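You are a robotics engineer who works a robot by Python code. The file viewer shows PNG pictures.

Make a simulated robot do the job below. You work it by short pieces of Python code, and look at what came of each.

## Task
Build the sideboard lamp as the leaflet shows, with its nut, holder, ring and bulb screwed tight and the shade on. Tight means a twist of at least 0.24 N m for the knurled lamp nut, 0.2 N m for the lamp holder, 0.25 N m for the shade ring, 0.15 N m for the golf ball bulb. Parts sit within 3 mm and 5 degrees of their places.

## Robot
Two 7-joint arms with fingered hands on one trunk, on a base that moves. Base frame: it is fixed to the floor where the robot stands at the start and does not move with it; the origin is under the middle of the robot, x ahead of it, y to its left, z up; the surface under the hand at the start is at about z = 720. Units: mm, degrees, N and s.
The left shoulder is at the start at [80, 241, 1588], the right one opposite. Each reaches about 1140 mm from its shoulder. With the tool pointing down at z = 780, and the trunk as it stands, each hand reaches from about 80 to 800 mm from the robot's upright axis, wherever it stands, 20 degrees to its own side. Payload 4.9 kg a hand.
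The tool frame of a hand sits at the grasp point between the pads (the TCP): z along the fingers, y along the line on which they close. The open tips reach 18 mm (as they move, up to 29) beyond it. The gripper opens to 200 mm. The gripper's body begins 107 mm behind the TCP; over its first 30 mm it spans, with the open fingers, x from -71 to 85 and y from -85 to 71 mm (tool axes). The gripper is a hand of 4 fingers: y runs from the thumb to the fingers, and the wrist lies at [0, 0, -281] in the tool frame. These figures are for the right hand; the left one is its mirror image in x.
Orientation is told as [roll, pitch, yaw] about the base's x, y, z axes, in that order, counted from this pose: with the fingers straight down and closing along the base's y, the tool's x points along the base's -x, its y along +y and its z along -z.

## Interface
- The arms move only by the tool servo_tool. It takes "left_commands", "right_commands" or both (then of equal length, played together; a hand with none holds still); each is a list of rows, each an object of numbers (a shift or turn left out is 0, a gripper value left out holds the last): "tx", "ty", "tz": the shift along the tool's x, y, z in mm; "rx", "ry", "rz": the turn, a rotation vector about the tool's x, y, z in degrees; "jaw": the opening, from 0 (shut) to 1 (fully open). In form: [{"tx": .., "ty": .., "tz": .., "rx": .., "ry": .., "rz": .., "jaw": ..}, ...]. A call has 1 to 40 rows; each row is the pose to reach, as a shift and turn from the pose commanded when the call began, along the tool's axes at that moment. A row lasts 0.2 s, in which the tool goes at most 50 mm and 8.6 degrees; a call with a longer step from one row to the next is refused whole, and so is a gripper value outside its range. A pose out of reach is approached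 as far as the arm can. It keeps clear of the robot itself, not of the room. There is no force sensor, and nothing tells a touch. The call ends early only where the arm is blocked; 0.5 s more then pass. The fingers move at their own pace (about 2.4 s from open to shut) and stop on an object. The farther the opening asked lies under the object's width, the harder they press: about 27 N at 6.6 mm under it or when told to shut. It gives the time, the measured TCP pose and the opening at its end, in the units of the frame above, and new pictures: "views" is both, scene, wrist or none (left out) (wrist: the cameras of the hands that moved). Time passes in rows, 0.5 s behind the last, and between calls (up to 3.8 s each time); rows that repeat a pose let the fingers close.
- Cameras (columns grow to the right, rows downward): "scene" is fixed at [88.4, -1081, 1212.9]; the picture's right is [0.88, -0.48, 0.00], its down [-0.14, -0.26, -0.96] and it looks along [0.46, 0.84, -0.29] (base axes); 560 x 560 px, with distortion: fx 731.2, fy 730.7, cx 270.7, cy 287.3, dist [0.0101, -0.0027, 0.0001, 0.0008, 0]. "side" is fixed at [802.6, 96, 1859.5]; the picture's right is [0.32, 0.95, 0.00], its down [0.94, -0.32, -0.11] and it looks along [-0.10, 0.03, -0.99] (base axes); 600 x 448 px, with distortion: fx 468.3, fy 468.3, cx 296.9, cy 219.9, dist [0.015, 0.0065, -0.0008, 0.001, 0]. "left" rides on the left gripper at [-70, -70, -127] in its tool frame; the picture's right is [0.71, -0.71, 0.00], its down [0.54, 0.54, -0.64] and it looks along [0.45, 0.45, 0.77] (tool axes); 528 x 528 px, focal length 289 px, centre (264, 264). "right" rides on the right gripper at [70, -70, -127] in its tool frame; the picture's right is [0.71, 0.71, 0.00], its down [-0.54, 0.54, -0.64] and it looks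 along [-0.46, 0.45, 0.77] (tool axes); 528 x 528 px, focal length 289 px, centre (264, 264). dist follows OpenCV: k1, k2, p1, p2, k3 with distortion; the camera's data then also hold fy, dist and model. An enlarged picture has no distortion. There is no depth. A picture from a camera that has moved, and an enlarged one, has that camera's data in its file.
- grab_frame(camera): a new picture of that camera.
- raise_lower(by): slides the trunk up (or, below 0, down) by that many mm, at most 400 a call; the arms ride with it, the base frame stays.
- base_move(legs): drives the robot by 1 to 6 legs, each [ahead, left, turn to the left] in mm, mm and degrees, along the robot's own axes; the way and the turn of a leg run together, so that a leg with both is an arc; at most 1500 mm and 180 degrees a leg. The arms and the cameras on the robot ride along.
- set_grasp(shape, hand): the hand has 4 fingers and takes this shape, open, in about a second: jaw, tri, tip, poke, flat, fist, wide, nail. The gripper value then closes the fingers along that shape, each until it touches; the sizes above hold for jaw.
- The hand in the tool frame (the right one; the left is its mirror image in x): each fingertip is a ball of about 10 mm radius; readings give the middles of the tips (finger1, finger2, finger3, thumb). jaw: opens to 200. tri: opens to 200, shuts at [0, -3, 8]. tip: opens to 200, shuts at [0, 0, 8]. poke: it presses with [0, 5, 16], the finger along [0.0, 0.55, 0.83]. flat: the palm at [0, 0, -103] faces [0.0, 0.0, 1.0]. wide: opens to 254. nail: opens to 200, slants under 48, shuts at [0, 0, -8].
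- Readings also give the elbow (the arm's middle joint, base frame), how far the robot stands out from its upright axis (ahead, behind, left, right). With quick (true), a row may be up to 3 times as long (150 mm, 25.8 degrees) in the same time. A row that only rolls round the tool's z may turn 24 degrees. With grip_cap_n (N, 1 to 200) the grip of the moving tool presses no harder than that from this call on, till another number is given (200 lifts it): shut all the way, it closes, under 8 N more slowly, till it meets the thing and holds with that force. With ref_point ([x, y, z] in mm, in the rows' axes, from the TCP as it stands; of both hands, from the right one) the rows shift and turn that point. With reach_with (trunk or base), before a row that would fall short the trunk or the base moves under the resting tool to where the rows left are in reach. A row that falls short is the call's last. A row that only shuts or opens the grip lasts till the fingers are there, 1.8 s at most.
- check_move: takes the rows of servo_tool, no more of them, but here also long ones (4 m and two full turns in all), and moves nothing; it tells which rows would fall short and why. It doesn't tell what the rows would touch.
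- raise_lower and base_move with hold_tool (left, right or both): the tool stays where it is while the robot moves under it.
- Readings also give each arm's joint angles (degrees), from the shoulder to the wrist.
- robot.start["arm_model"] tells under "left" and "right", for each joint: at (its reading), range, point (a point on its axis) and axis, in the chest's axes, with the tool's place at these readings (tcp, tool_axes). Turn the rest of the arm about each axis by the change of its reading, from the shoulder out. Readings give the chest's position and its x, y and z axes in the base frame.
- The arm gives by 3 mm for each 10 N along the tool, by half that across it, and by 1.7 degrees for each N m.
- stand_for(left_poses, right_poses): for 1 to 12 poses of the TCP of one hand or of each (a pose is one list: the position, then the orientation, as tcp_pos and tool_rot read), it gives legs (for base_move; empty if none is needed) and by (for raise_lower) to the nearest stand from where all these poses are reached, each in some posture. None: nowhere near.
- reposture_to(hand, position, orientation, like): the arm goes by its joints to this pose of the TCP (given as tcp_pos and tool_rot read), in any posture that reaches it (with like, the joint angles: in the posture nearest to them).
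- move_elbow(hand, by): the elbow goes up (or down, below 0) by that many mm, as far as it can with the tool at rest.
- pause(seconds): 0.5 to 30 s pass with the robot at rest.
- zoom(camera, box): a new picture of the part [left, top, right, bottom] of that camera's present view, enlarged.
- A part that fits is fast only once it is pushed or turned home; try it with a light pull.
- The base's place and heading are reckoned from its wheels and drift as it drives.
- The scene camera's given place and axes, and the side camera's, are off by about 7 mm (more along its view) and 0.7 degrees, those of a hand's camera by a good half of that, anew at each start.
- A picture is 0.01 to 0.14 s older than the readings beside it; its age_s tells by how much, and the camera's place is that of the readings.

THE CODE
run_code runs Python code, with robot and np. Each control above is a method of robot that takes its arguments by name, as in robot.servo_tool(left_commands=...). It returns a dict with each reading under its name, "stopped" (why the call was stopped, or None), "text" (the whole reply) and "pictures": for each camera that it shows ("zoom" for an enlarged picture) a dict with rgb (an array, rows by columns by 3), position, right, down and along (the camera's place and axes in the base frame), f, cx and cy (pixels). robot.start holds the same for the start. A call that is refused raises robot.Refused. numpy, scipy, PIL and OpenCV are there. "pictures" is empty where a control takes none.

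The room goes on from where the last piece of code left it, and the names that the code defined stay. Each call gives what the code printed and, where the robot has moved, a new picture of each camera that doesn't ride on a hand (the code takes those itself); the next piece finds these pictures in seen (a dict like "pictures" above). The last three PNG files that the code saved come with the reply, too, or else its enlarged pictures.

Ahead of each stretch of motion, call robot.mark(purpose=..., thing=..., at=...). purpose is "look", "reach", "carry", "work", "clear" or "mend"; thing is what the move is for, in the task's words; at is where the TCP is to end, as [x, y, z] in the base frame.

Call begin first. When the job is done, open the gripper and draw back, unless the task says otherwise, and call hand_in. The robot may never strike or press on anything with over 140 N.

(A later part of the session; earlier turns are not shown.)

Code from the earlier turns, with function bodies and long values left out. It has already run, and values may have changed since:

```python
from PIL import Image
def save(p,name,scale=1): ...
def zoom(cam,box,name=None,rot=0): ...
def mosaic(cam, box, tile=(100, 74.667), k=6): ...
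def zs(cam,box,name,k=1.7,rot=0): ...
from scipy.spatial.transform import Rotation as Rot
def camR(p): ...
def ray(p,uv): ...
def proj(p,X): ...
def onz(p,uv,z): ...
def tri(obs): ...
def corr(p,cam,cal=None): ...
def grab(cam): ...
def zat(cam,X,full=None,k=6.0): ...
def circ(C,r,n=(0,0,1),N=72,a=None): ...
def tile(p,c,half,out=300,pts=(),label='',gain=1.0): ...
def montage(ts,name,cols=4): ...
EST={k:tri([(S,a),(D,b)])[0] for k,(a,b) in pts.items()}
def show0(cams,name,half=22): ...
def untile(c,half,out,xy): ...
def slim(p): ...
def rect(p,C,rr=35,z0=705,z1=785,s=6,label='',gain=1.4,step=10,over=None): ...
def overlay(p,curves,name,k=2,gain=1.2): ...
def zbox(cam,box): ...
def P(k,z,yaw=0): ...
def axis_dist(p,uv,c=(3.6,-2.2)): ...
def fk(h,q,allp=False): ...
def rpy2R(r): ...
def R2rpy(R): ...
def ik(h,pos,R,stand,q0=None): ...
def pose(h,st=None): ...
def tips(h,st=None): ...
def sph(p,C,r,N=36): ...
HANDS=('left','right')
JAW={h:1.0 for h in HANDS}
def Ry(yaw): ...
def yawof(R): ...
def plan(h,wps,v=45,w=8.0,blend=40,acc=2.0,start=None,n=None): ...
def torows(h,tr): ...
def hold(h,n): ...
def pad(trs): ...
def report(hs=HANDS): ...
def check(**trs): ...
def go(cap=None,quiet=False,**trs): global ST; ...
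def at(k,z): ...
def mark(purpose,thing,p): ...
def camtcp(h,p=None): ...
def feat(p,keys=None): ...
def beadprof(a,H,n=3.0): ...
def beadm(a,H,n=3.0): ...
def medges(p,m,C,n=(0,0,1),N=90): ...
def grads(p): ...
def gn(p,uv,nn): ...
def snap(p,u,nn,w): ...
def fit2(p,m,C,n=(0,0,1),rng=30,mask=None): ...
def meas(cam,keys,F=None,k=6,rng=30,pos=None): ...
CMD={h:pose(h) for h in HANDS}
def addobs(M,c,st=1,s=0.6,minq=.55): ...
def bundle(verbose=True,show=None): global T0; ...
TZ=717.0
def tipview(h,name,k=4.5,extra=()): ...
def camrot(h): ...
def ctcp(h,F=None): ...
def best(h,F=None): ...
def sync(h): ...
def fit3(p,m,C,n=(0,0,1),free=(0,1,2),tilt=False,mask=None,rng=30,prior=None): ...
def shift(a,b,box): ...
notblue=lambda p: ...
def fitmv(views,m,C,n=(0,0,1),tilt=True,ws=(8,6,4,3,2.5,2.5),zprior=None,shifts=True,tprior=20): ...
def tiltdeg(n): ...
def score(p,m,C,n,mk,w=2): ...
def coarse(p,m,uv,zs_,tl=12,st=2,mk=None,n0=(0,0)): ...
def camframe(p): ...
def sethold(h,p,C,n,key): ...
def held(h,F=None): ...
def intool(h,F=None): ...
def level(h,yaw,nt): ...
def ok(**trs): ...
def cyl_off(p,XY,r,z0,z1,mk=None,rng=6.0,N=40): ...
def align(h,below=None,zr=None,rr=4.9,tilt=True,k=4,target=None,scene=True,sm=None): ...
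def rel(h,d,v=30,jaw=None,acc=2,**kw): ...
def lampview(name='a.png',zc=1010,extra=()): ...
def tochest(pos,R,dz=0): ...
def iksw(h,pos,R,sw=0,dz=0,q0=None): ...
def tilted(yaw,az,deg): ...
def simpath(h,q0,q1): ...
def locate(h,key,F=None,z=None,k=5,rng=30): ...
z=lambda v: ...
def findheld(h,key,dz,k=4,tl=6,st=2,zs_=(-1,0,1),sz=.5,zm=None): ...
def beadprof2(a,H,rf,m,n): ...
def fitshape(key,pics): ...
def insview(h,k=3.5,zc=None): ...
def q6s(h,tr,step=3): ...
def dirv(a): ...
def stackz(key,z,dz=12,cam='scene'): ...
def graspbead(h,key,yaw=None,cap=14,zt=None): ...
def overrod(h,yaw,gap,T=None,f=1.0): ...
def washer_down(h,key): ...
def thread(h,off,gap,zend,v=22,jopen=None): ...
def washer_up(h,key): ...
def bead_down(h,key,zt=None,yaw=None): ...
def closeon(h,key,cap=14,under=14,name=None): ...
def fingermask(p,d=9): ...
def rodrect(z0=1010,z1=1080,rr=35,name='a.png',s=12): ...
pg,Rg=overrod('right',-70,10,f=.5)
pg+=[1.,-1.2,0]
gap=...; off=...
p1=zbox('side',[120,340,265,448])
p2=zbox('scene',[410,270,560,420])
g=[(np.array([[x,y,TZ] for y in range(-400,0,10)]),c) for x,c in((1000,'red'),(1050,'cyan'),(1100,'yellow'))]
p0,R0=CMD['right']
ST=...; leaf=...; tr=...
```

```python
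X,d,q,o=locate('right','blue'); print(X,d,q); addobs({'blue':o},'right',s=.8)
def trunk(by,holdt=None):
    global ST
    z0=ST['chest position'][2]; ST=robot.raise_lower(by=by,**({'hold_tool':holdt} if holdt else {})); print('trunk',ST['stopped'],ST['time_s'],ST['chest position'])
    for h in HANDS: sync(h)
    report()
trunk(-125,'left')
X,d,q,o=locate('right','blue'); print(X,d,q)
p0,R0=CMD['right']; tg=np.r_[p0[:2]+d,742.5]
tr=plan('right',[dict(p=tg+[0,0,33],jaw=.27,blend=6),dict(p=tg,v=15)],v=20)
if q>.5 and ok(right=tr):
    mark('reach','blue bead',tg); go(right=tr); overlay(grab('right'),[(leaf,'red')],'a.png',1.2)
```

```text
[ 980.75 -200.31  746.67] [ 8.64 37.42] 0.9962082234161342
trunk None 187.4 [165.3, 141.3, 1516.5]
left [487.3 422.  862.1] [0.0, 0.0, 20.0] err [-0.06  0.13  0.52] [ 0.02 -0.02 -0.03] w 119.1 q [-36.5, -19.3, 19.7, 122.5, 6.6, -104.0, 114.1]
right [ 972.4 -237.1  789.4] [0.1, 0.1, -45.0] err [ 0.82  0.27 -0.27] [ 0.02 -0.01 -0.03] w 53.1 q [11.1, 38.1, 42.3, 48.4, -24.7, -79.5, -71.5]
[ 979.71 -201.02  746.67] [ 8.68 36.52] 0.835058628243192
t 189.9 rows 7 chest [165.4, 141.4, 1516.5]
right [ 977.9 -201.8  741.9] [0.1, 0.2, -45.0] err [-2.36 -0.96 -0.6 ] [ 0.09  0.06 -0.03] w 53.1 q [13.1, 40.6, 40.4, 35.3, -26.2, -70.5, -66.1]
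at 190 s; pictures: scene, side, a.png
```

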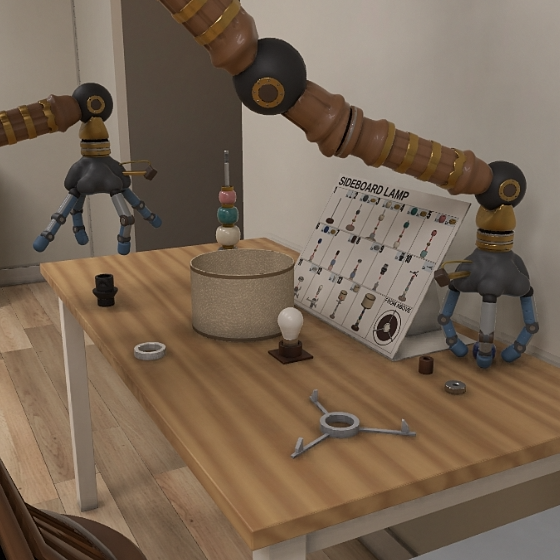

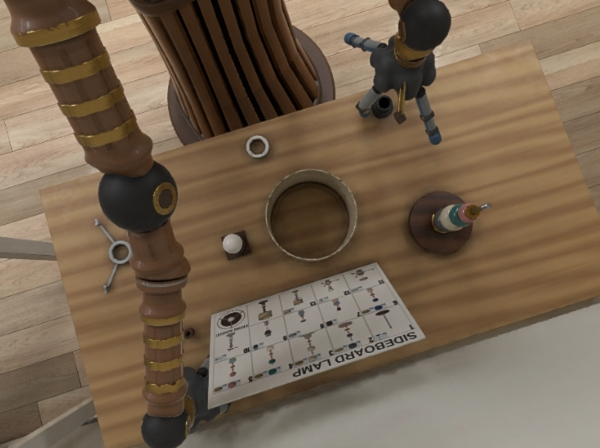

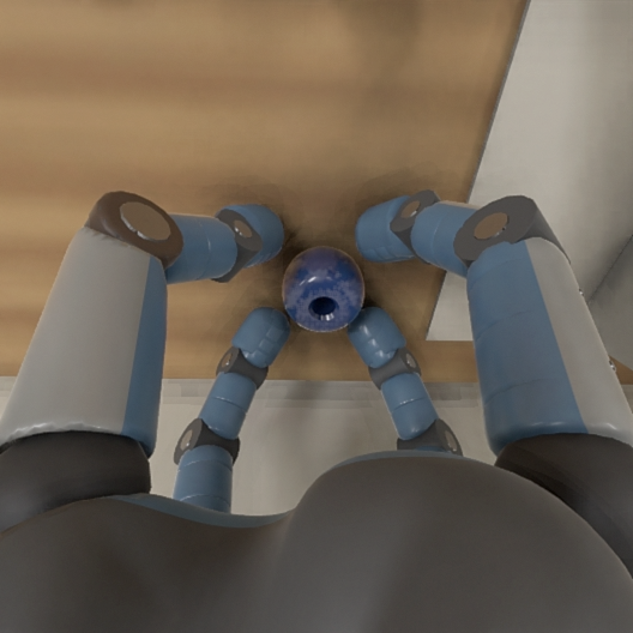

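```python
closeon('right','blue')
ts=findheld('right','blue',5.5,k=4); montage(ts,'b.png')
p0,R0=CMD['right']
mark('carry','blue bead',at('rod',1058))
go(right=plan('right',[dict(p=p0+[-2,-4,25],blend=12),dict(p=[925,-245,800])],v=25))
trunk(125,'left')
pg,Rg=overrod('right',-70,10,f=.4); pg+=[1.2,-1.2,0]
tr=plan('right',[dict(p=[810,-235,960]),dict(p=[790,0,1010],yaw=-62),dict(p=pg+[-5,-130,-2],yaw=-69),dict(p=pg,R=Rg,v=30)],v=47,acc=2.5,blend=70)
q6s('right',tr)
if ok(right=tr):
    r=go(right=tr); print(ST['right_elbow'])
    off,gap,C,n,B=align('right',k=4); rodrect(name='c.png',s=8)
```

```text
t 191.4 rows 2 chest [165.5, 141.3, 1516.5]
right [ 979.4 -201.1  741.8] [0.1, 0.2, -45.0] err [-0.86 -0.26 -0.7 ] [ 0.09  0.06 -0.03] w 32.2 q [13.2, 40.8, 40.3, 34.9, -26.4, -70.3, -66.1]
[[26.7, 0.3, 8.3], [-1.7, 27.1, 7.4], [-25.8, -0.3, 7.8], [0.0, -25.3, 7.8]]
right blue top in tool [ 0.76 -0.33 -6.89] tilt [ 1.3  -0.71] [0.87]
  scene shift mm [-1.39  2.63] 0.53
t 193.0 rows 6 chest [165.0, 141.2, 1516.4]
right [ 924.3 -244.4  798.6] [0.2, 0.1, -45.0] err [-0.7  0.6 -1.4] [ 0.09 -0.08 -0.03] w 32.2 q [6.1, 30.6, 44.5, 63.2, -20.6, -86.3, -74.5]
trunk None 195.4 [164.7, 140.8, 1638.9]
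left [488.6 422.5 860.9] [0.0, 0.0, 20.0] err [0.59 0.43 0.04] [ 0.02 -0.02 -0.02] w 119.1 q [-36.9, -19.3, 18.2, 105.5, 6.0, -87.0, 113.9]
right [ 924.2 -244.6  923.9] [0.1, 0.2, -45.0] err [-0.1  -0.22 -0.17] [ 0.02  0.03 -0.02] w 32.3 q [6.1, 30.6, 44.3, 63.5, -20.6, -86.6, -74.5]
right q6 [-90, -101, -107, -110, -110, -107, -103, -98, -98]
t 200.8 rows 22 chest [164.3, 145.0, 1642.2]
right [ 800.6  463.9 1054.3] [-0.2, 0.1, -70.1] err [-0.63  0.05 -3.11] [-0.37 -0.22 -0.1 ] w 32.3 q [-45.5, 41.1, 28.3, 59.2, -18.0, -96.4, 16.8]
[475.8, 202.0, 1329.7]
in hand: moved [ 1.33 -0.62 -1.33] tilt [0.71 0.11] [0.93]
hand cam: rod off 2.40 q 0.019 z 938..983 -> part off 0.00 along [-0.38 -0.92]
scene: part [ 2.93 -1.02] 0.78 rod [0.36 1.38] -0.15 -> part off 3.97 gap 5.3
offset [ 3.67 -1.53]
at 201 s; pictures: scene, side, b.png, a.png, c.png
```

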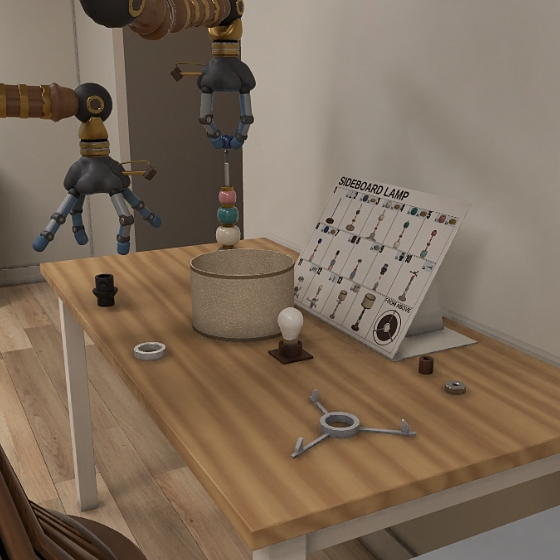

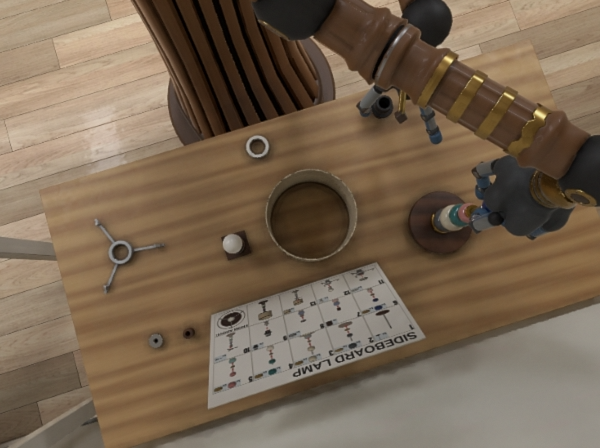

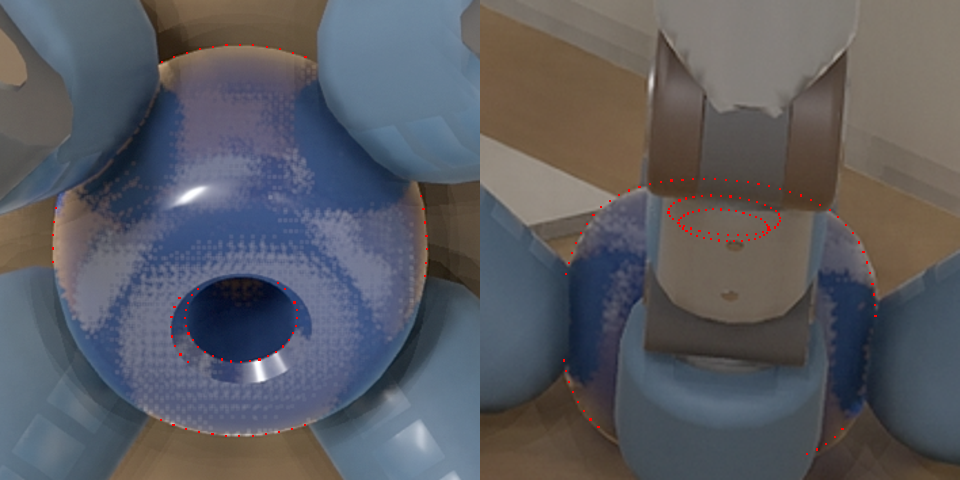

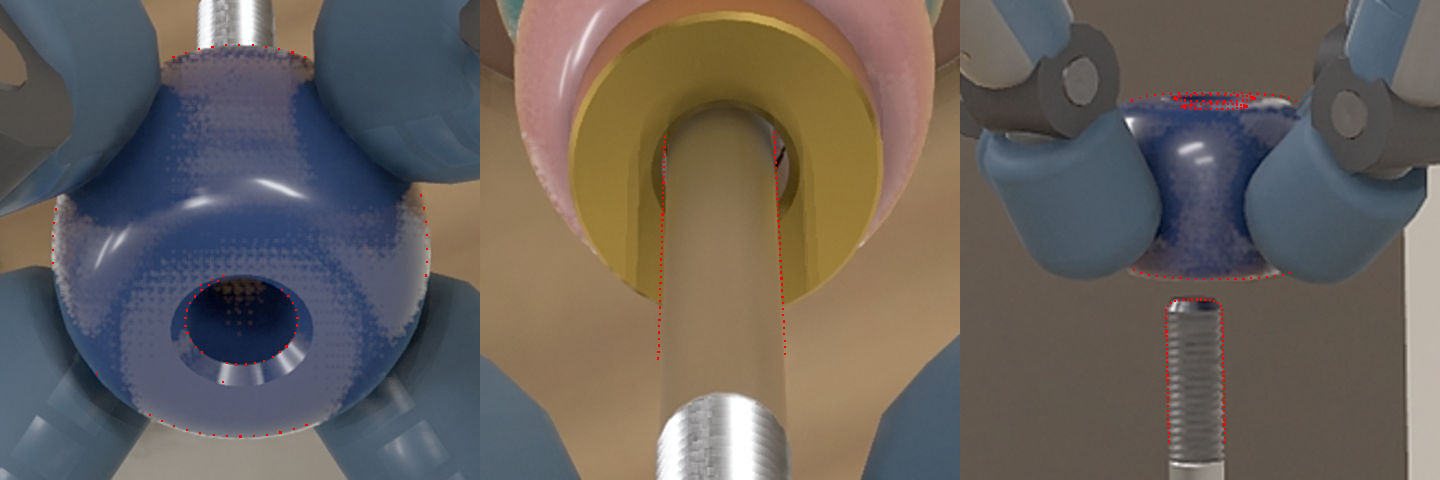

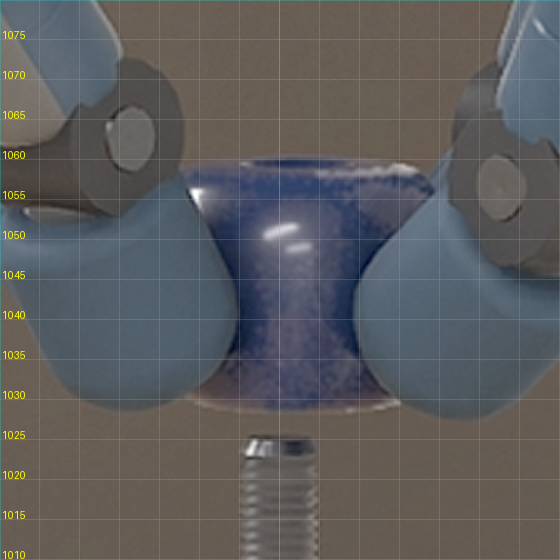

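```python
ES=np.array([.908,-.418])
def solveoff(dt,e,ds): return np.linalg.solve(np.array([e,ES]),[dt,ds])
off=solveoff(0,[-.38,-.92],1.9)
tr=thread('right',off,4.5,CMD['right'][0][2]-86.8,jopen=.31)
mark('work','blue bead',tr[-1][0]); r=go(right=tr)
stackz('blue',960).save('a.png')
```

```text
t 204.3 rows 12 chest [164.2, 144.9, 1642.2]
right [799.1 464.5 968. ] [-0.2, 0.1, -70.1] err [-0.38 -0.08 -2.61] [-0.37 -0.22 -0.1 ] w 63.0 q [-42.7, 41.8, 27.6, 45.2, -17.8, -83.8, 18.8]
at 204 s; pictures: scene, side, a.png
```

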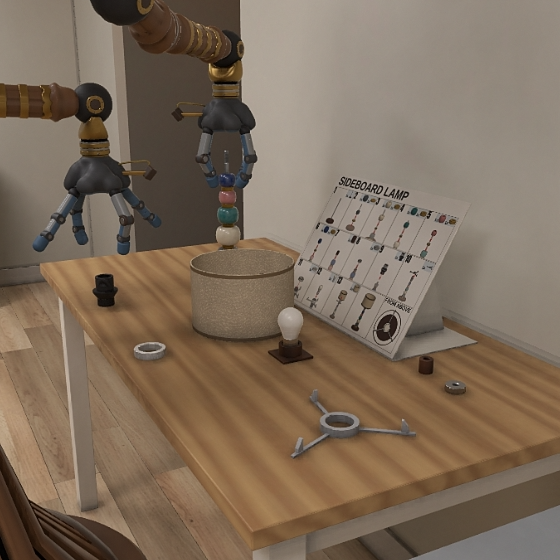

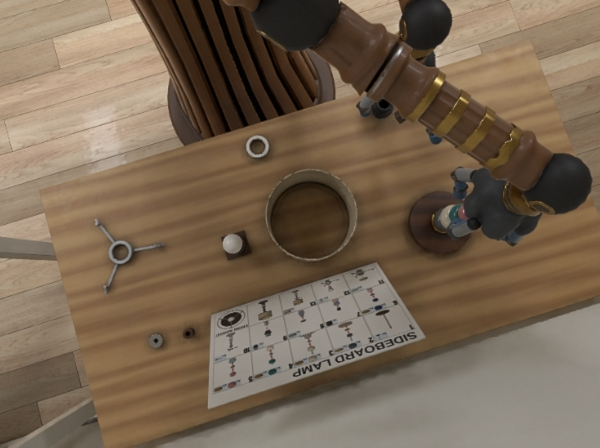

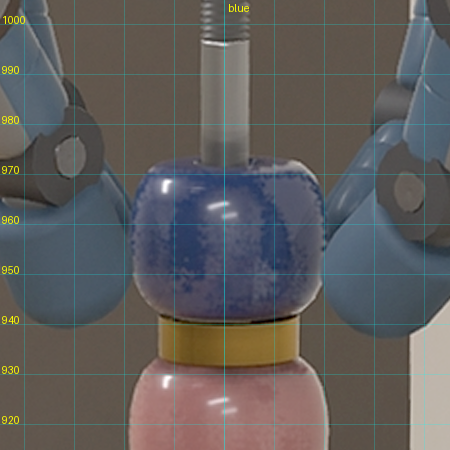

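```python
p0,R0=CMD['right']
tr=plan('right',[dict(p=p0+[0,0,45],v=24,blend=12,jaw=.33),dict(p=p0+dirv(245)*120+[0,0,45],yaw=-70),dict(p=[800,-170,930],yaw=-68,jaw=.2),dict(p=at('sleeve',850)+[0,-4,0],blend=25),dict(p=at('sleeve',805),v=28)],v=49,blend=60)
if ok(right=tr):
    mark('reach','brown sleeve',at('sleeve',742)); r=go(right=tr); print(ST['right_elbow'])
    tr=bead_down('right','sleeve'); overlay(grab('right'),[(leaf,'red')],'a.png',1.1)
    print(tr[-1][0]-CMD['right'][0])
```

```text
t 209.6 rows 21 chest [164.6, 140.4, 1642.4]
right [ 857.5 -195.2  803.9] [-0.1, 0.0, -68.2] err [ 2.44 -0.03 -1.1 ] [-0.04  0.09 -0.2 ] w 40.6 q [-2.3, 23.3, 51.5, 57.6, -18.9, -73.3, -47.6]
[505.9, -42.9, 1242.2]
sleeve [ 856.52 -195.38  740.71] [-0.68  0.35] 0.9632371950232419
[ -0.68   0.35 -62.21]
at 210 s; pictures: scene, side, a.png
```

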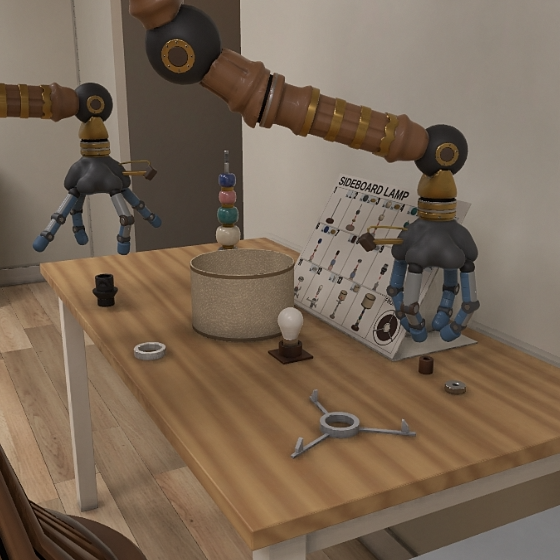

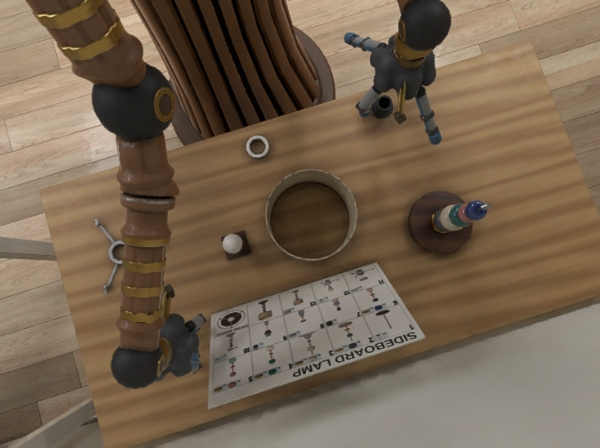

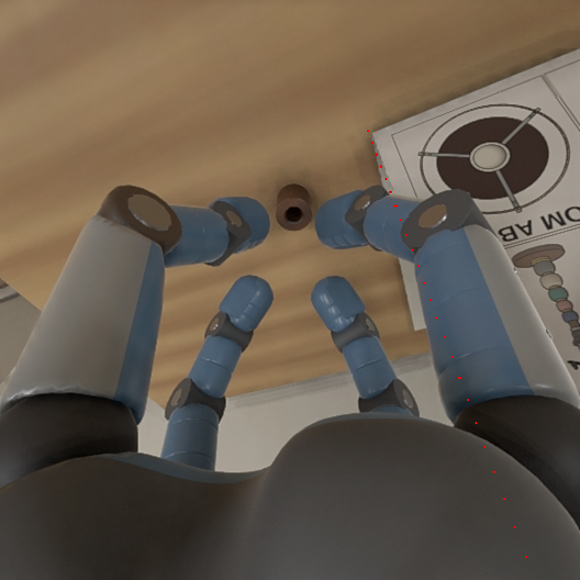

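```python
tr=[(p,Rot.from_euler('z',3*min(1,(i+1)/3),degrees=True).as_matrix()@R,j) for i,(p,R,j) in enumerate(tr)]
go(right=tr,quiet=True); closeon('right','sleeve',cap=10,name='brown sleeve')
ts=findheld('right','sleeve',-1,k=5,tl=4); montage(ts,'b.png')
```

```text
t 212.5 rows 2 chest [164.6, 140.3, 1642.4]
right [ 856.  -196.1  742.2] [0.0, -0.4, -65.2] err [ 1.62 -1.28 -0.59] [-0.36 -0.17 -0.2 ] w 16.8 q [6.5, 27.3, 48.8, 40.4, -23.4, -60.8, -49.5]
[[18.7, 0.0, 7.5], [0.0, 19.6, 8.0], [-17.8, -0.8, 7.6], [-0.1, -17.2, 8.2]]
right sleeve top in tool [-1.09  1.18  1.54] tilt [-1.2   0.08] [0.99]
  scene shift mm [-0.8 -0.6] 0.54
at 213 s; pictures: scene, side, b.png
```

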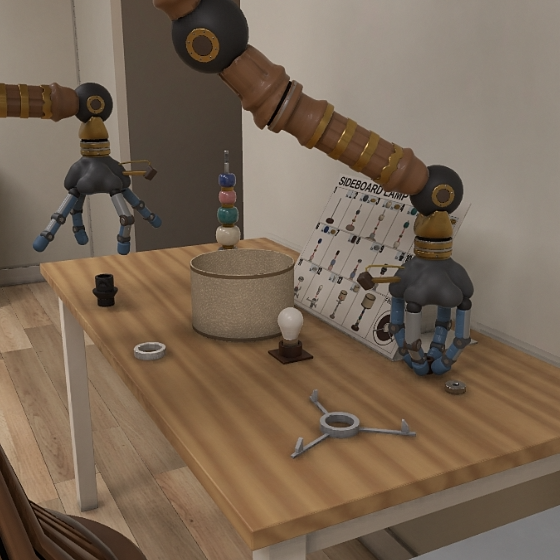

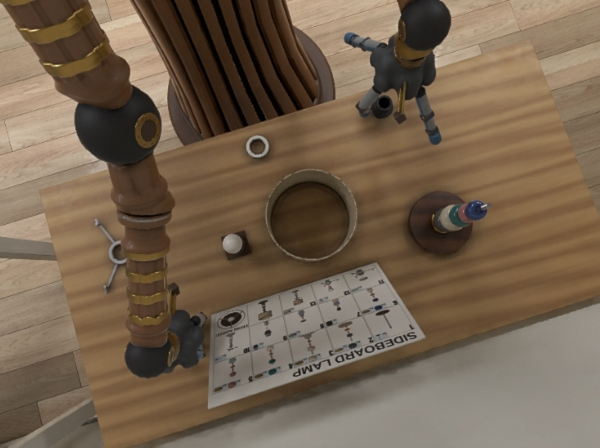

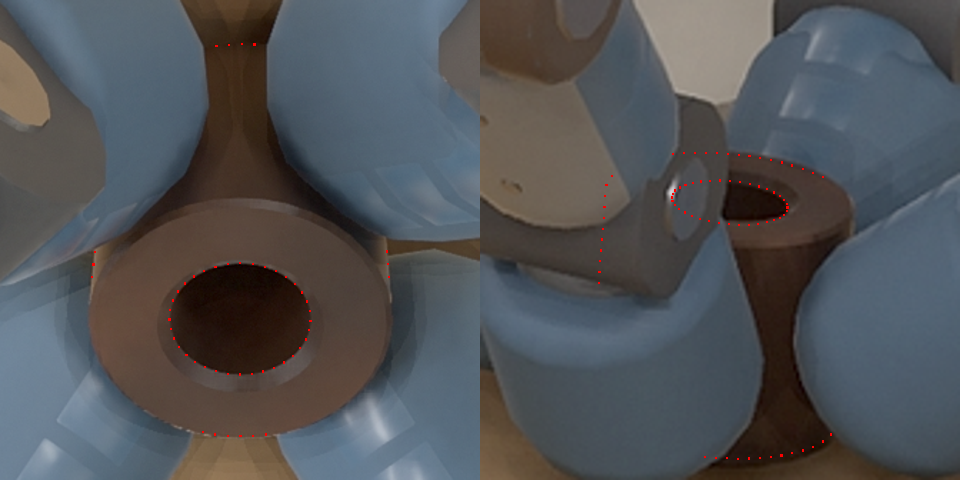

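```python
pg,Rg=overrod('right',-70,11,f=.4); pg+=[.2,-1.2,1]; p0,R0=CMD['right']
tr=plan('right',[dict(p=p0+[-8,-8,60],v=26,blend=25),dict(p=[790,-185,900]),dict(p=[785,0,985],yaw=-70),dict(p=pg+[-5,-130,-2]),dict(p=pg,R=Rg,v=30)],v=49,acc=2.5,blend=70)
q6s('right',tr)
if ok(right=tr):
    mark('carry','brown sleeve',pg); r=go(right=tr); print(ST['right_elbow'])
    off,gap,C,n,B=align('right',k=5); rodrect(name='c.png',s=10); print(np.dot((C-n*24)[:2]-EST['rod'][:2],ES))
```

```text
right q6 [-65, -79, -97, -105, -108, -109, -105, -99, -99]
t 217.9 rows 23 chest [164.1, 143.9, 1643.1]
right [ 796.9  465.5 1059.9] [0.0, -0.8, -70.1] err [-1.33  0.46 -2.13] [-0.31 -0.08 -0.1 ] w 17.5 q [-46.8, 41.4, 29.2, 59.6, -19.7, -96.9, 17.0]
[472.8, 208.3, 1330.6]
in hand: moved [-0.19 -0.32  0.03] tilt [ 0.24 -0.15] [0.98]
hand cam: rod off 1.80 q 0.021 z 961..1006 -> part off -0.56 along [-0.41 -0.91]
scene: part [-1.62  0.98] 0.89 rod [0.2  1.08] 0.25 -> part off -1.16 gap 9.2
offset [-0.82  0.98]
-0.4464876200776802
at 218 s; pictures: scene, side, a.png, c.png
```

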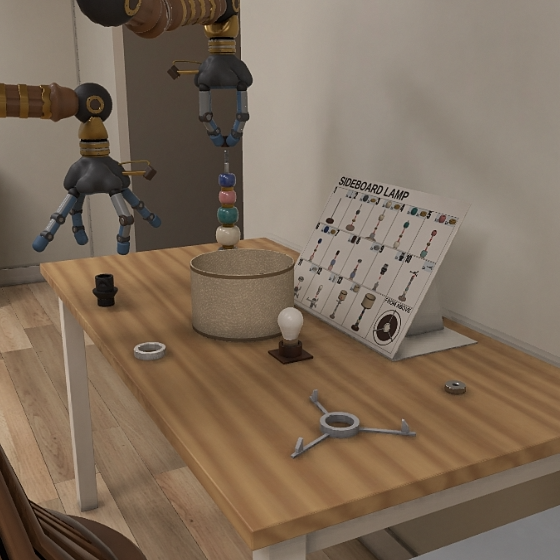

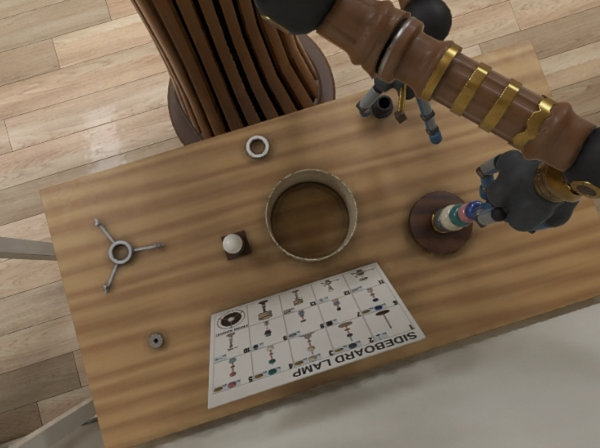

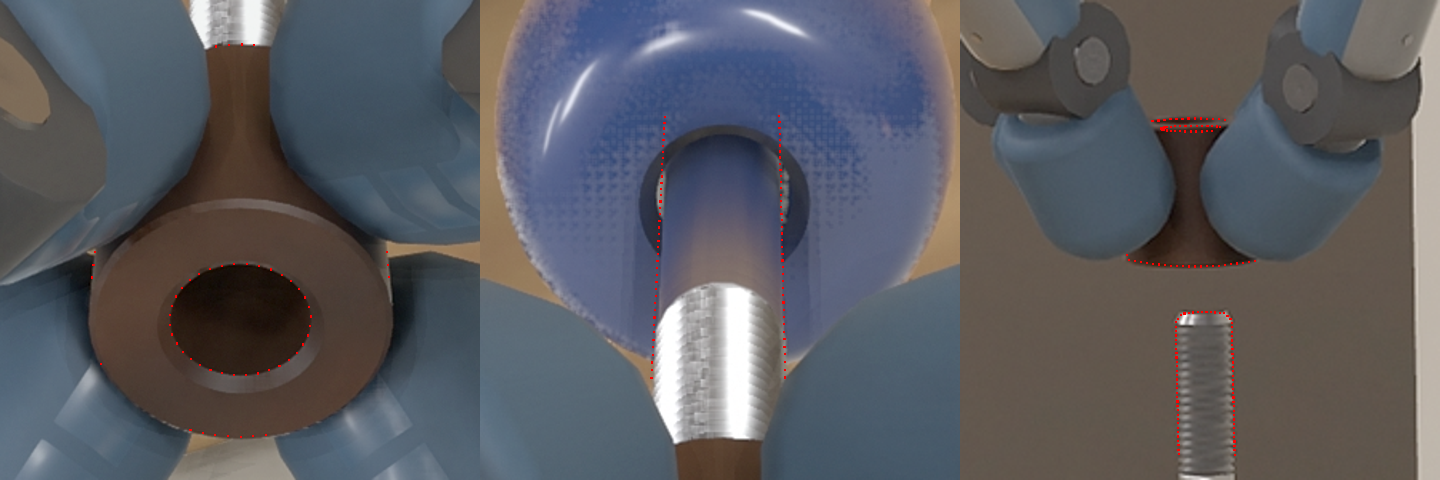

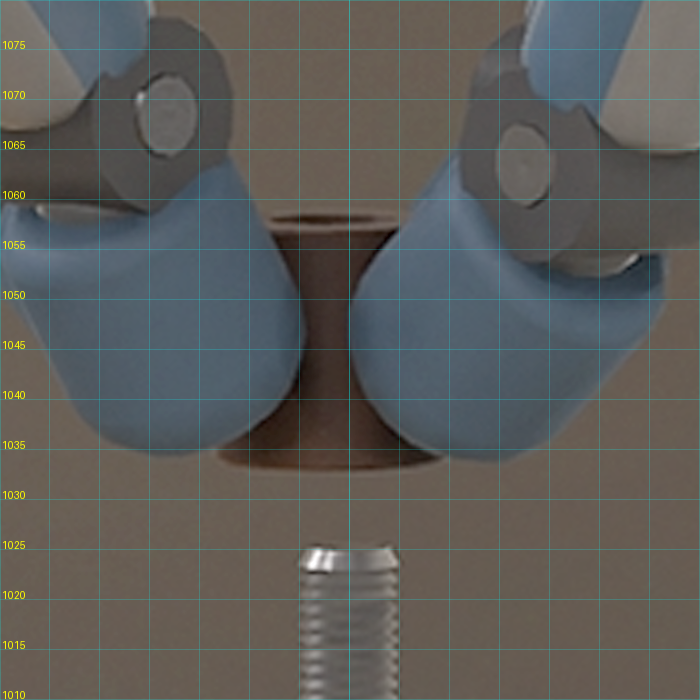

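```python
tr=thread('right',off,gap,CMD['right'][0][2]-60.8,jopen=.22)
mark('work','brown sleeve',tr[-1][0]); r=go(right=tr)
p0,R0=CMD['right']
tr=plan('right',[dict(p=p0+[0,0,58],v=24,blend=10,jaw=.23),dict(p=p0+dirv(262)*140+[0,0,56],yaw=-70),dict(p=[820,-210,915],yaw=-70),dict(p=at('nut',850),blend=25),dict(p=at('nut',790),v=28)],v=49,blend=60)
if ok(right=tr):
    mark('reach','knurled lamp nut',at('nut',740)); r=go(right=tr); print(ST['right_elbow'])
    rodrect(960,1035,30,'a.png',10)
    F=grab('right'); X,d,q,o=locate('right','nut',F); print(X,d,q); overlay(o[0],[],'b.png',1.2)
```

```text
t 221.0 rows 10 chest [164.1, 143.8, 1643.1]
right [798.3 463.4 998.4] [0.0, -0.8, -70.1] err [-0.75 -0.66 -2.83] [-0.31 -0.08 -0.1 ] w 42.2 q [-44.8, 41.2, 28.9, 51.0, -19.3, -88.7, 18.2]
t 226.5 rows 23 chest [165.1, 140.6, 1641.2]
right [ 844.5 -277.1  788.9] [0.0, -0.2, -69.9] err [-2.67 -1.39 -1.1 ] [-0.19 -0.07  0.1 ] w 44.1 q [10.3, 25.6, 48.6, 51.0, -20.3, -69.4, -53.3]
[521.2, -80.1, 1251.0]
[ 847.76 -274.42  727.54] [3.11 1.07] 0.8137614871284559
at 227 s; pictures: scene, side, a.png, b.png
```

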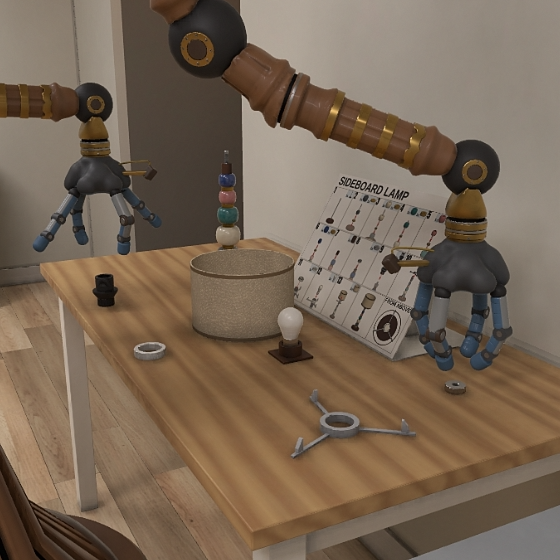

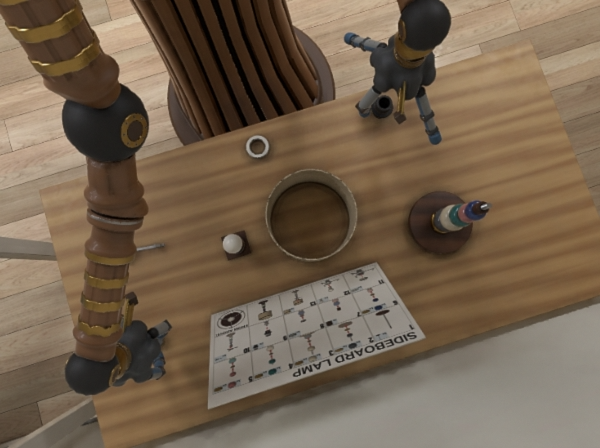

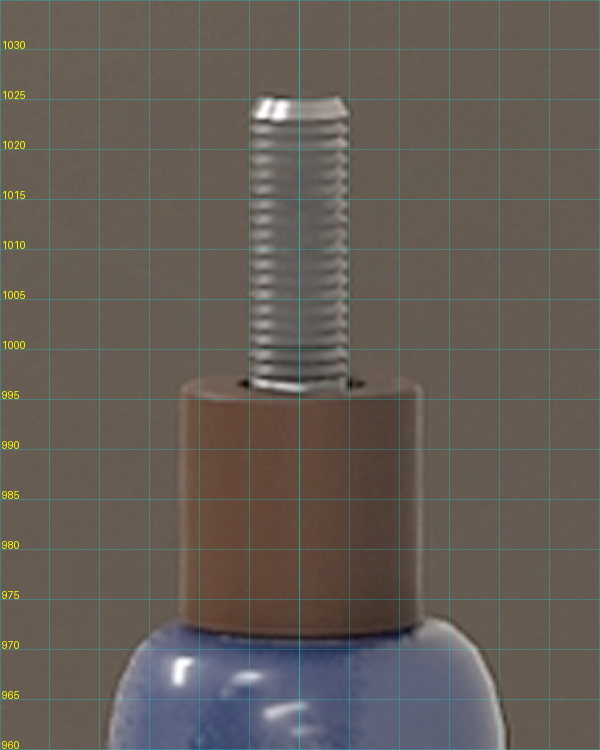

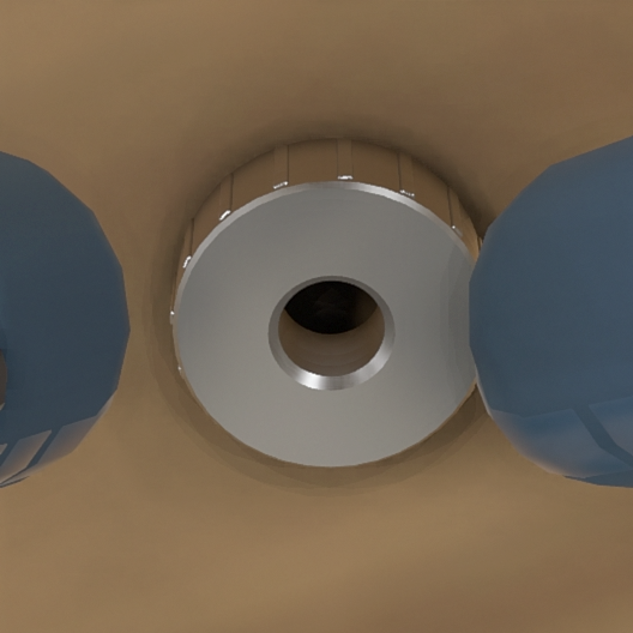

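```python
addobs({'nut':o},'right',s=.8)
p0,R0=CMD['right']; zo=p0[2]-best('right')[0][2]; print(zo)
tg=np.r_[p0[:2]+d,739.4-2.5+1.2]; z=lambda v:np.r_[tg[:2],v]
tr=plan('right',[dict(p=tg+[0,0,25],jaw=.22,blend=10),dict(p=tg,v=14)],v=22)+[(tg,R0,.09)]*2
mark('reach','knurled lamp nut',tg); go(right=tr,cap=12); print(ST['right_fingertips'],ctcp('right')[0])
A=zat('right',EST['nut'],None,5)
mark('carry','knurled lamp nut',tg+[0,0,25]); go(right=[(tg+[0,0,v],R0,.09) for v in (3,8,16,25)]); print(ST['right_fingertips'],ctcp('right')[0])
ts=findheld('right','nut',-11,k=5,tl=6,zs_=(-2,-1,0,1),sz=1); montage([overlay(A,[],None,480/528)]+ts,'b.png',3)
```

```text
1.4771506679344384
t 229.0 rows 8 chest [165.3, 140.4, 1641.2]
right [ 851.5 -275.8  738. ] [-0.1, -0.1, -69.9] err [ 1.22 -1.16 -0.1 ] [-0.13  0.06  0.1 ] w 29.7 q [21.2, 32.2, 45.5, 29.5, -27.3, -56.3, -50.7]
[[21.2, -0.7, 6.9], [-0.1, 22.3, 7.3], [-22.3, 0.7, 6.8], [-0.2, -21.0, 6.8]] [ 851.27 -275.05  738.13]
t 230.3 rows 4 chest [165.1, 140.8, 1641.7]
right [ 849.5 -274.5  764. ] [0.0, -0.2, -69.9] err [-0.78  0.14  0.9 ] [-0.19 -0.07  0.1 ] w 29.3 q [13.8, 29.1, 50.2, 41.6, -24.8, -63.1, -53.2]
[[21.2, -0.7, 6.9], [-0.1, 22.3, 7.3], [-22.3, 0.7, 6.8], [-0.2, -21.0, 6.8]] [ 849.93 -274.41  763.77]
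right nut top in tool [-0.35 -0.09  9.48] tilt [-1.33 -0.15] [0.97]
  scene shift mm [0.35 0.36] 0.68
at 230 s; pictures: scene, side, b.png
```

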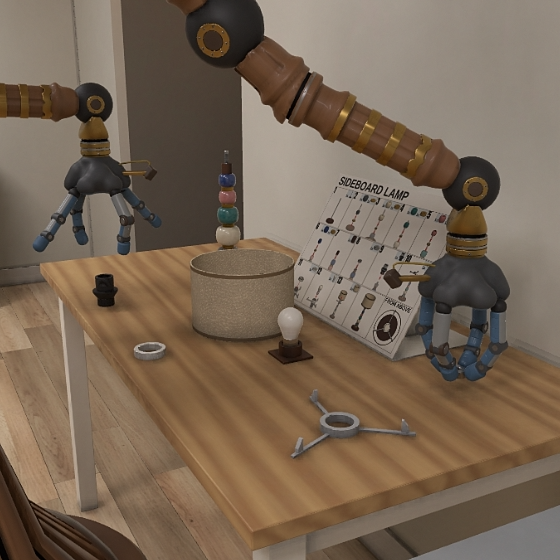

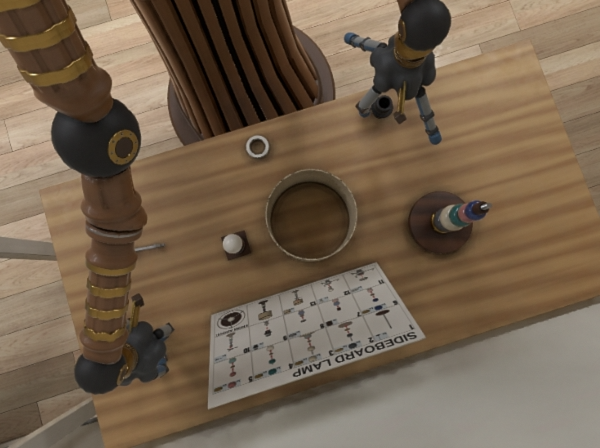

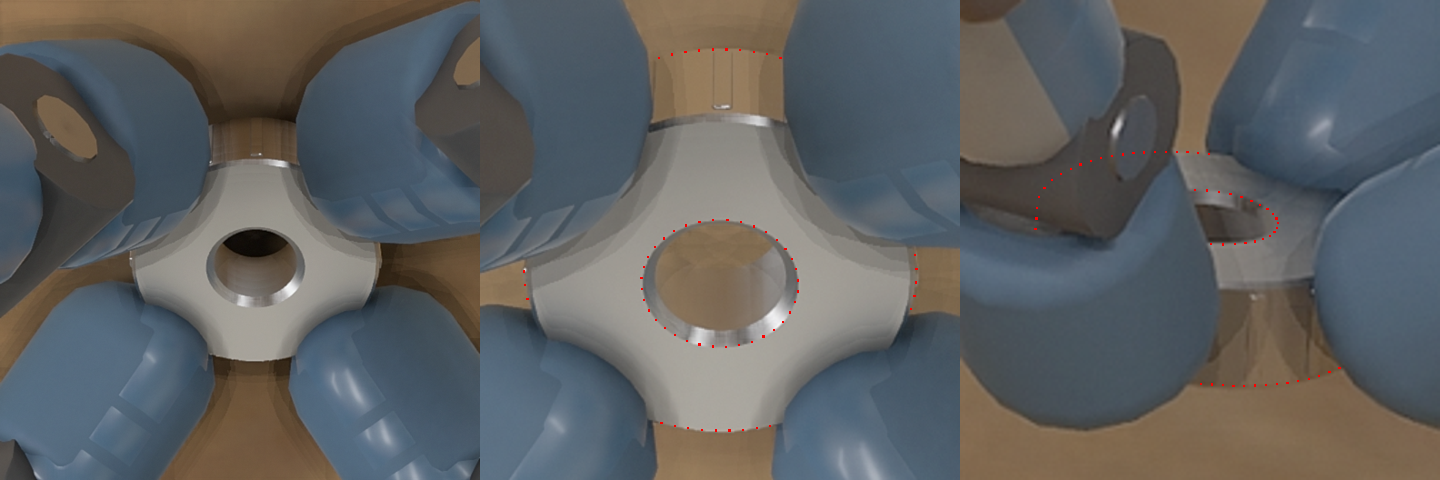

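```python
RODZ=1024.8
pg,Rg=overrod('right',105,11,f=.3); pg+=[1.0,-1.0,1.5]; p0,R0=CMD['right']
tr=plan('right',[dict(p=p0+[-20,8,70],yaw=-52,v=28,blend=30),dict(p=[790,-160,925],yaw=-15),dict(p=[785,30,995],yaw=22),dict(p=pg+[-5,-130,-2],yaw=78),dict(p=pg,R=Rg,v=30)],v=49,w=8.2,acc=2.5,blend=70)
if ok(right=tr):
    mark('carry','knurled lamp nut',pg); r=go(right=tr); print(ST['right_elbow'])
    off,gap,C,n,B=align('right',k=5,zr=(1000,1020)); rodrect(name='c.png',s=10); print(np.dot((C-n*10.5)[:2]-EST['rod'][:2],ES))
```

```text
t 236.5 rows 26 chest [164.4, 144.5, 1643.6]
right [ 796.9  465.7 1056.4] [-0.1, -0.2, 105.0] err [-3.63  1.52 -0.88] [-0.18 -0.1  -0.  ] w 28.9 q [-34.2, 38.6, 4.8, 60.1, -3.0, -98.1, -149.6]
[508.6, 164.9, 1316.4]
in hand: moved [ 0.85  0.18 -0.02] tilt [0.11 1.1 ] [0.9]
hand cam: rod off 1.05 q 0.015 z 1000..1020 -> part off -0.32 along [0.49 0.87]
scene: part [9.18 4.6 ] 0.75 rod [0.34 1.56] -0.0 -> part off 3.63 gap 10.1
offset [ 3.05 -2.07]
0.19967652267327746
at 237 s; pictures: scene, side, a.png, c.png
```

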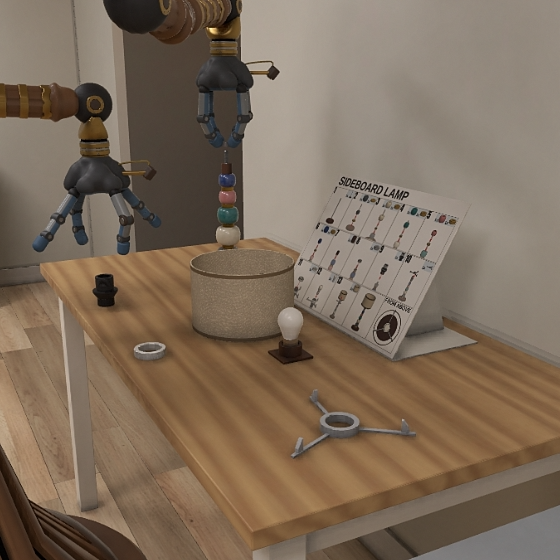

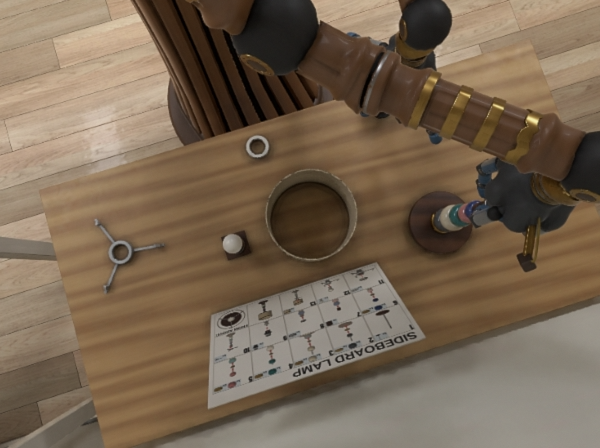

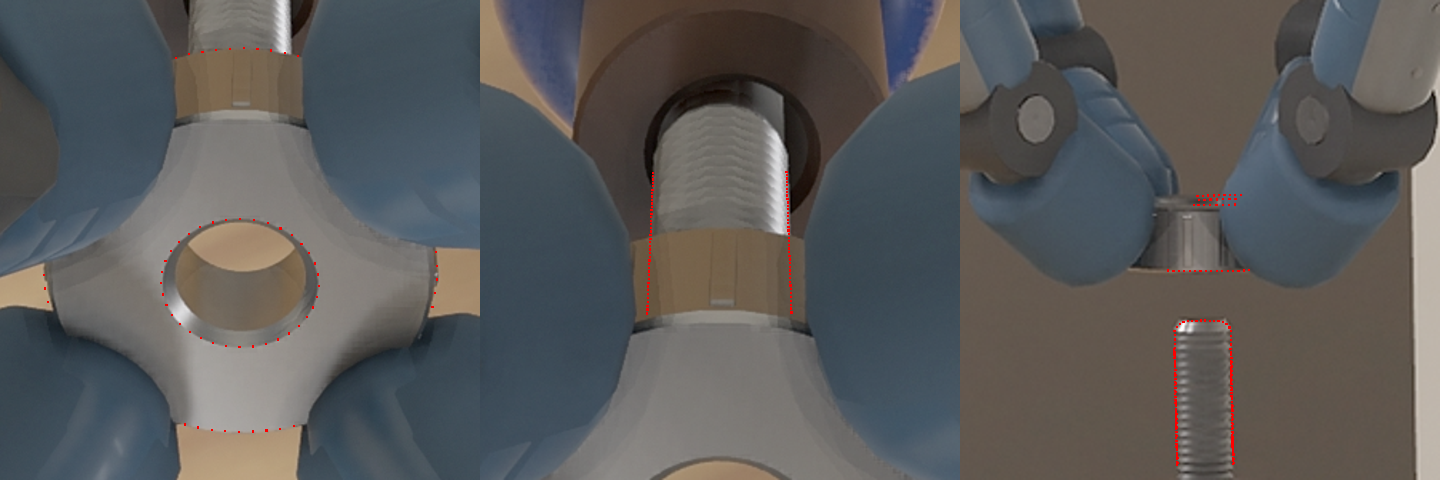

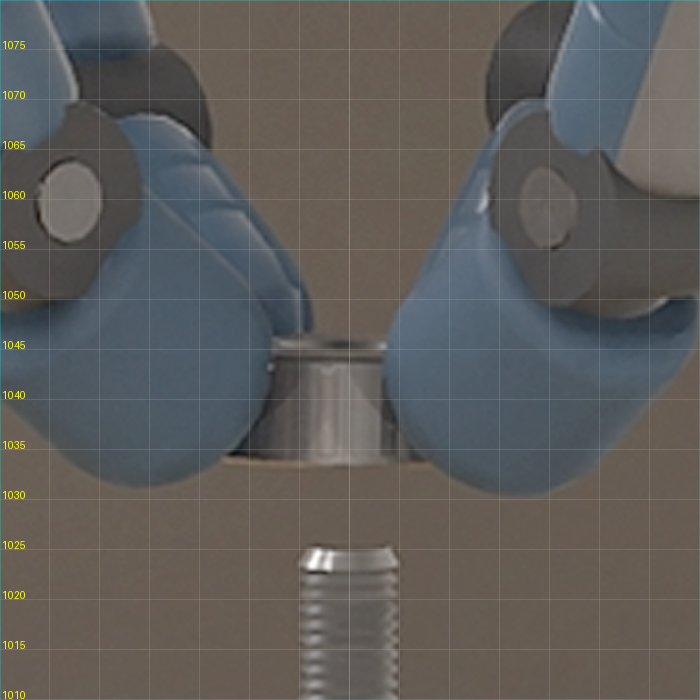

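```python
sethold('right',B,C,n,'nut')
off=solveoff(-.32,[.49,.87],-.7); print(off)
p0,R0=CMD['right']; j=JAW['right']; d=np.r_[-off,0]
tr=[(p0+d+[0,0,-z_],R0,j) for z_ in (3,7,10,12,14)]
mark('work','knurled lamp nut',tr[-1][0]); r=go(right=tr); print(ctcp('right')[0],ST['right_fingertips'])
def look2(h,z0=990,z1=1060,k=5,rr=30):
    F=grab(h); B=zat(h,held(h,F)[0],F,k); a=rodrect(z0,z1,rr,None,528/(z1-z0)); b=overlay(B,[],None,1,1.3)
    im=Image.new('RGB',(a.width+528,528)); im.paste(a,(0,0)); im.paste(b,(a.width,0)); im.save('a.png'); return B
B=look2('right')
```

```text
[-0.75  0.05]
t 238.0 rows 5 chest [164.5, 144.8, 1643.6]
right [ 799.8  465.5 1040.9] [0.0, -0.2, 105.0] err [-1.47  1.38 -2.38] [-0.21 -0.01  0.  ] w 28.9 q [-34.0, 38.7, 4.7, 57.8, -2.8, -96.1, -149.6]
[ 800.02  465.97 1041.28] [[22.4, -1.3, 6.8], [-0.1, 22.3, 7.3], [-21.2, -0.1, 7.2], [-0.2, -20.8, 7.5]]
at 238 s; pictures: scene, side, a.png
```

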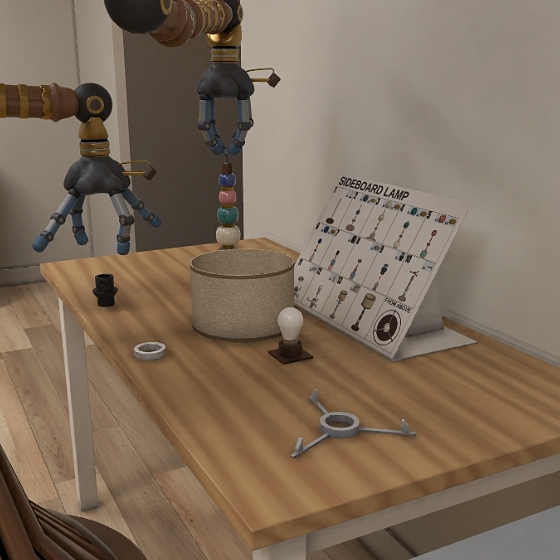

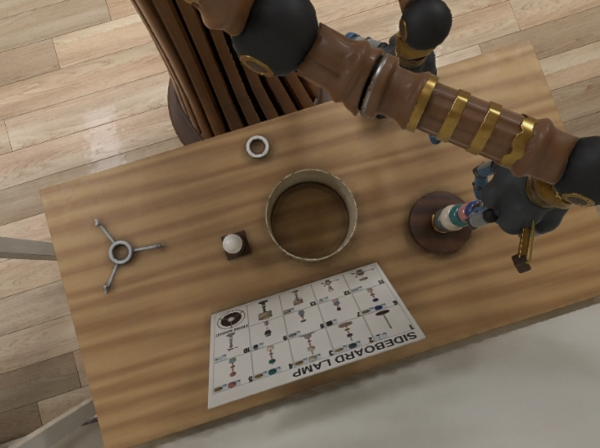

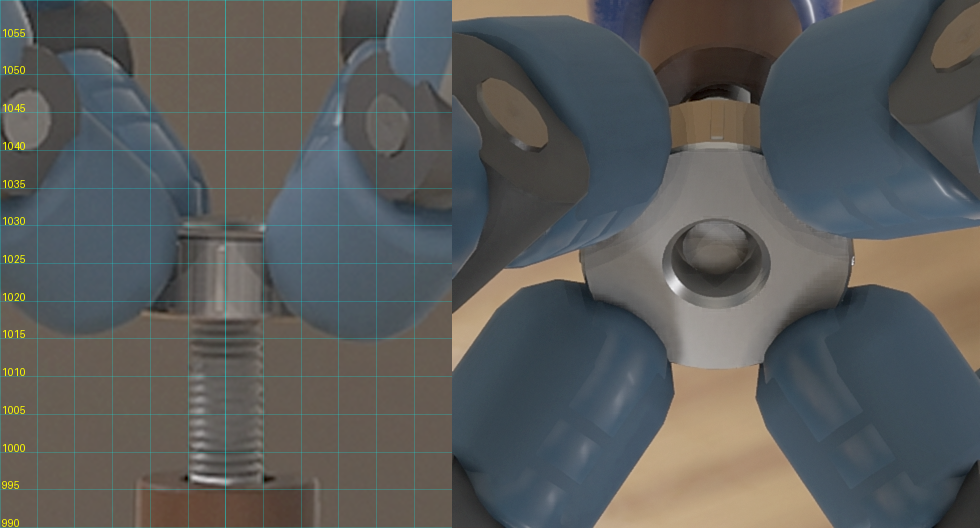

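```python
def scn(z=1020): return zat('scene',at('rod',z),Fs0,6)
Fs0=grab('scene')
def zshift(a,b,zc,x0=-40,x1=-22,hz=12):
    u0=proj(a,at('rod',zc+hz)+np.r_[ES*x0,0])[0];u1=proj(a,at('rod',zc-hz)+np.r_[ES*x1,0])[0]
    d,q=shift(a,b,(int(u0[0]),int(u0[1]),int(u1[0]),int(u1[1]))); return d*.39*[1,-1],round(float(q),2)
a=scn(); tot=0
for i in range(6):
    p0,R0=CMD['right']; go(right=[(p0+[0,0,-2.5],R0,j),(p0+[0,0,-5],R0,j)],quiet=True); b=scn(); d,q=zshift(a,b,1030+tot); a=b; tot+=d[1]
    print(i,d,q,best('right')[0],CMD['right'][0][2])
    if d[1]>-3.8 or tot<-19: break
B=look2('right',980,1050)
```

```text
0 [ 0.01 -4.74] 0.98 [ 799.98  464.51 1036.77] 1038.2816239923616
1 [ 0.13 -5.82] 0.97 [ 800.53  465.1  1030.54] 1033.2816239923616
2 [-0.08 -5.24] 0.97 [ 800.16  464.45 1025.49] 1028.2816239923616
3 [-0.59 -3.52] 0.96 [ 799.42  465.18 1022.95] 1023.2816239923616
at 241 s; pictures: scene, side, a.png
```

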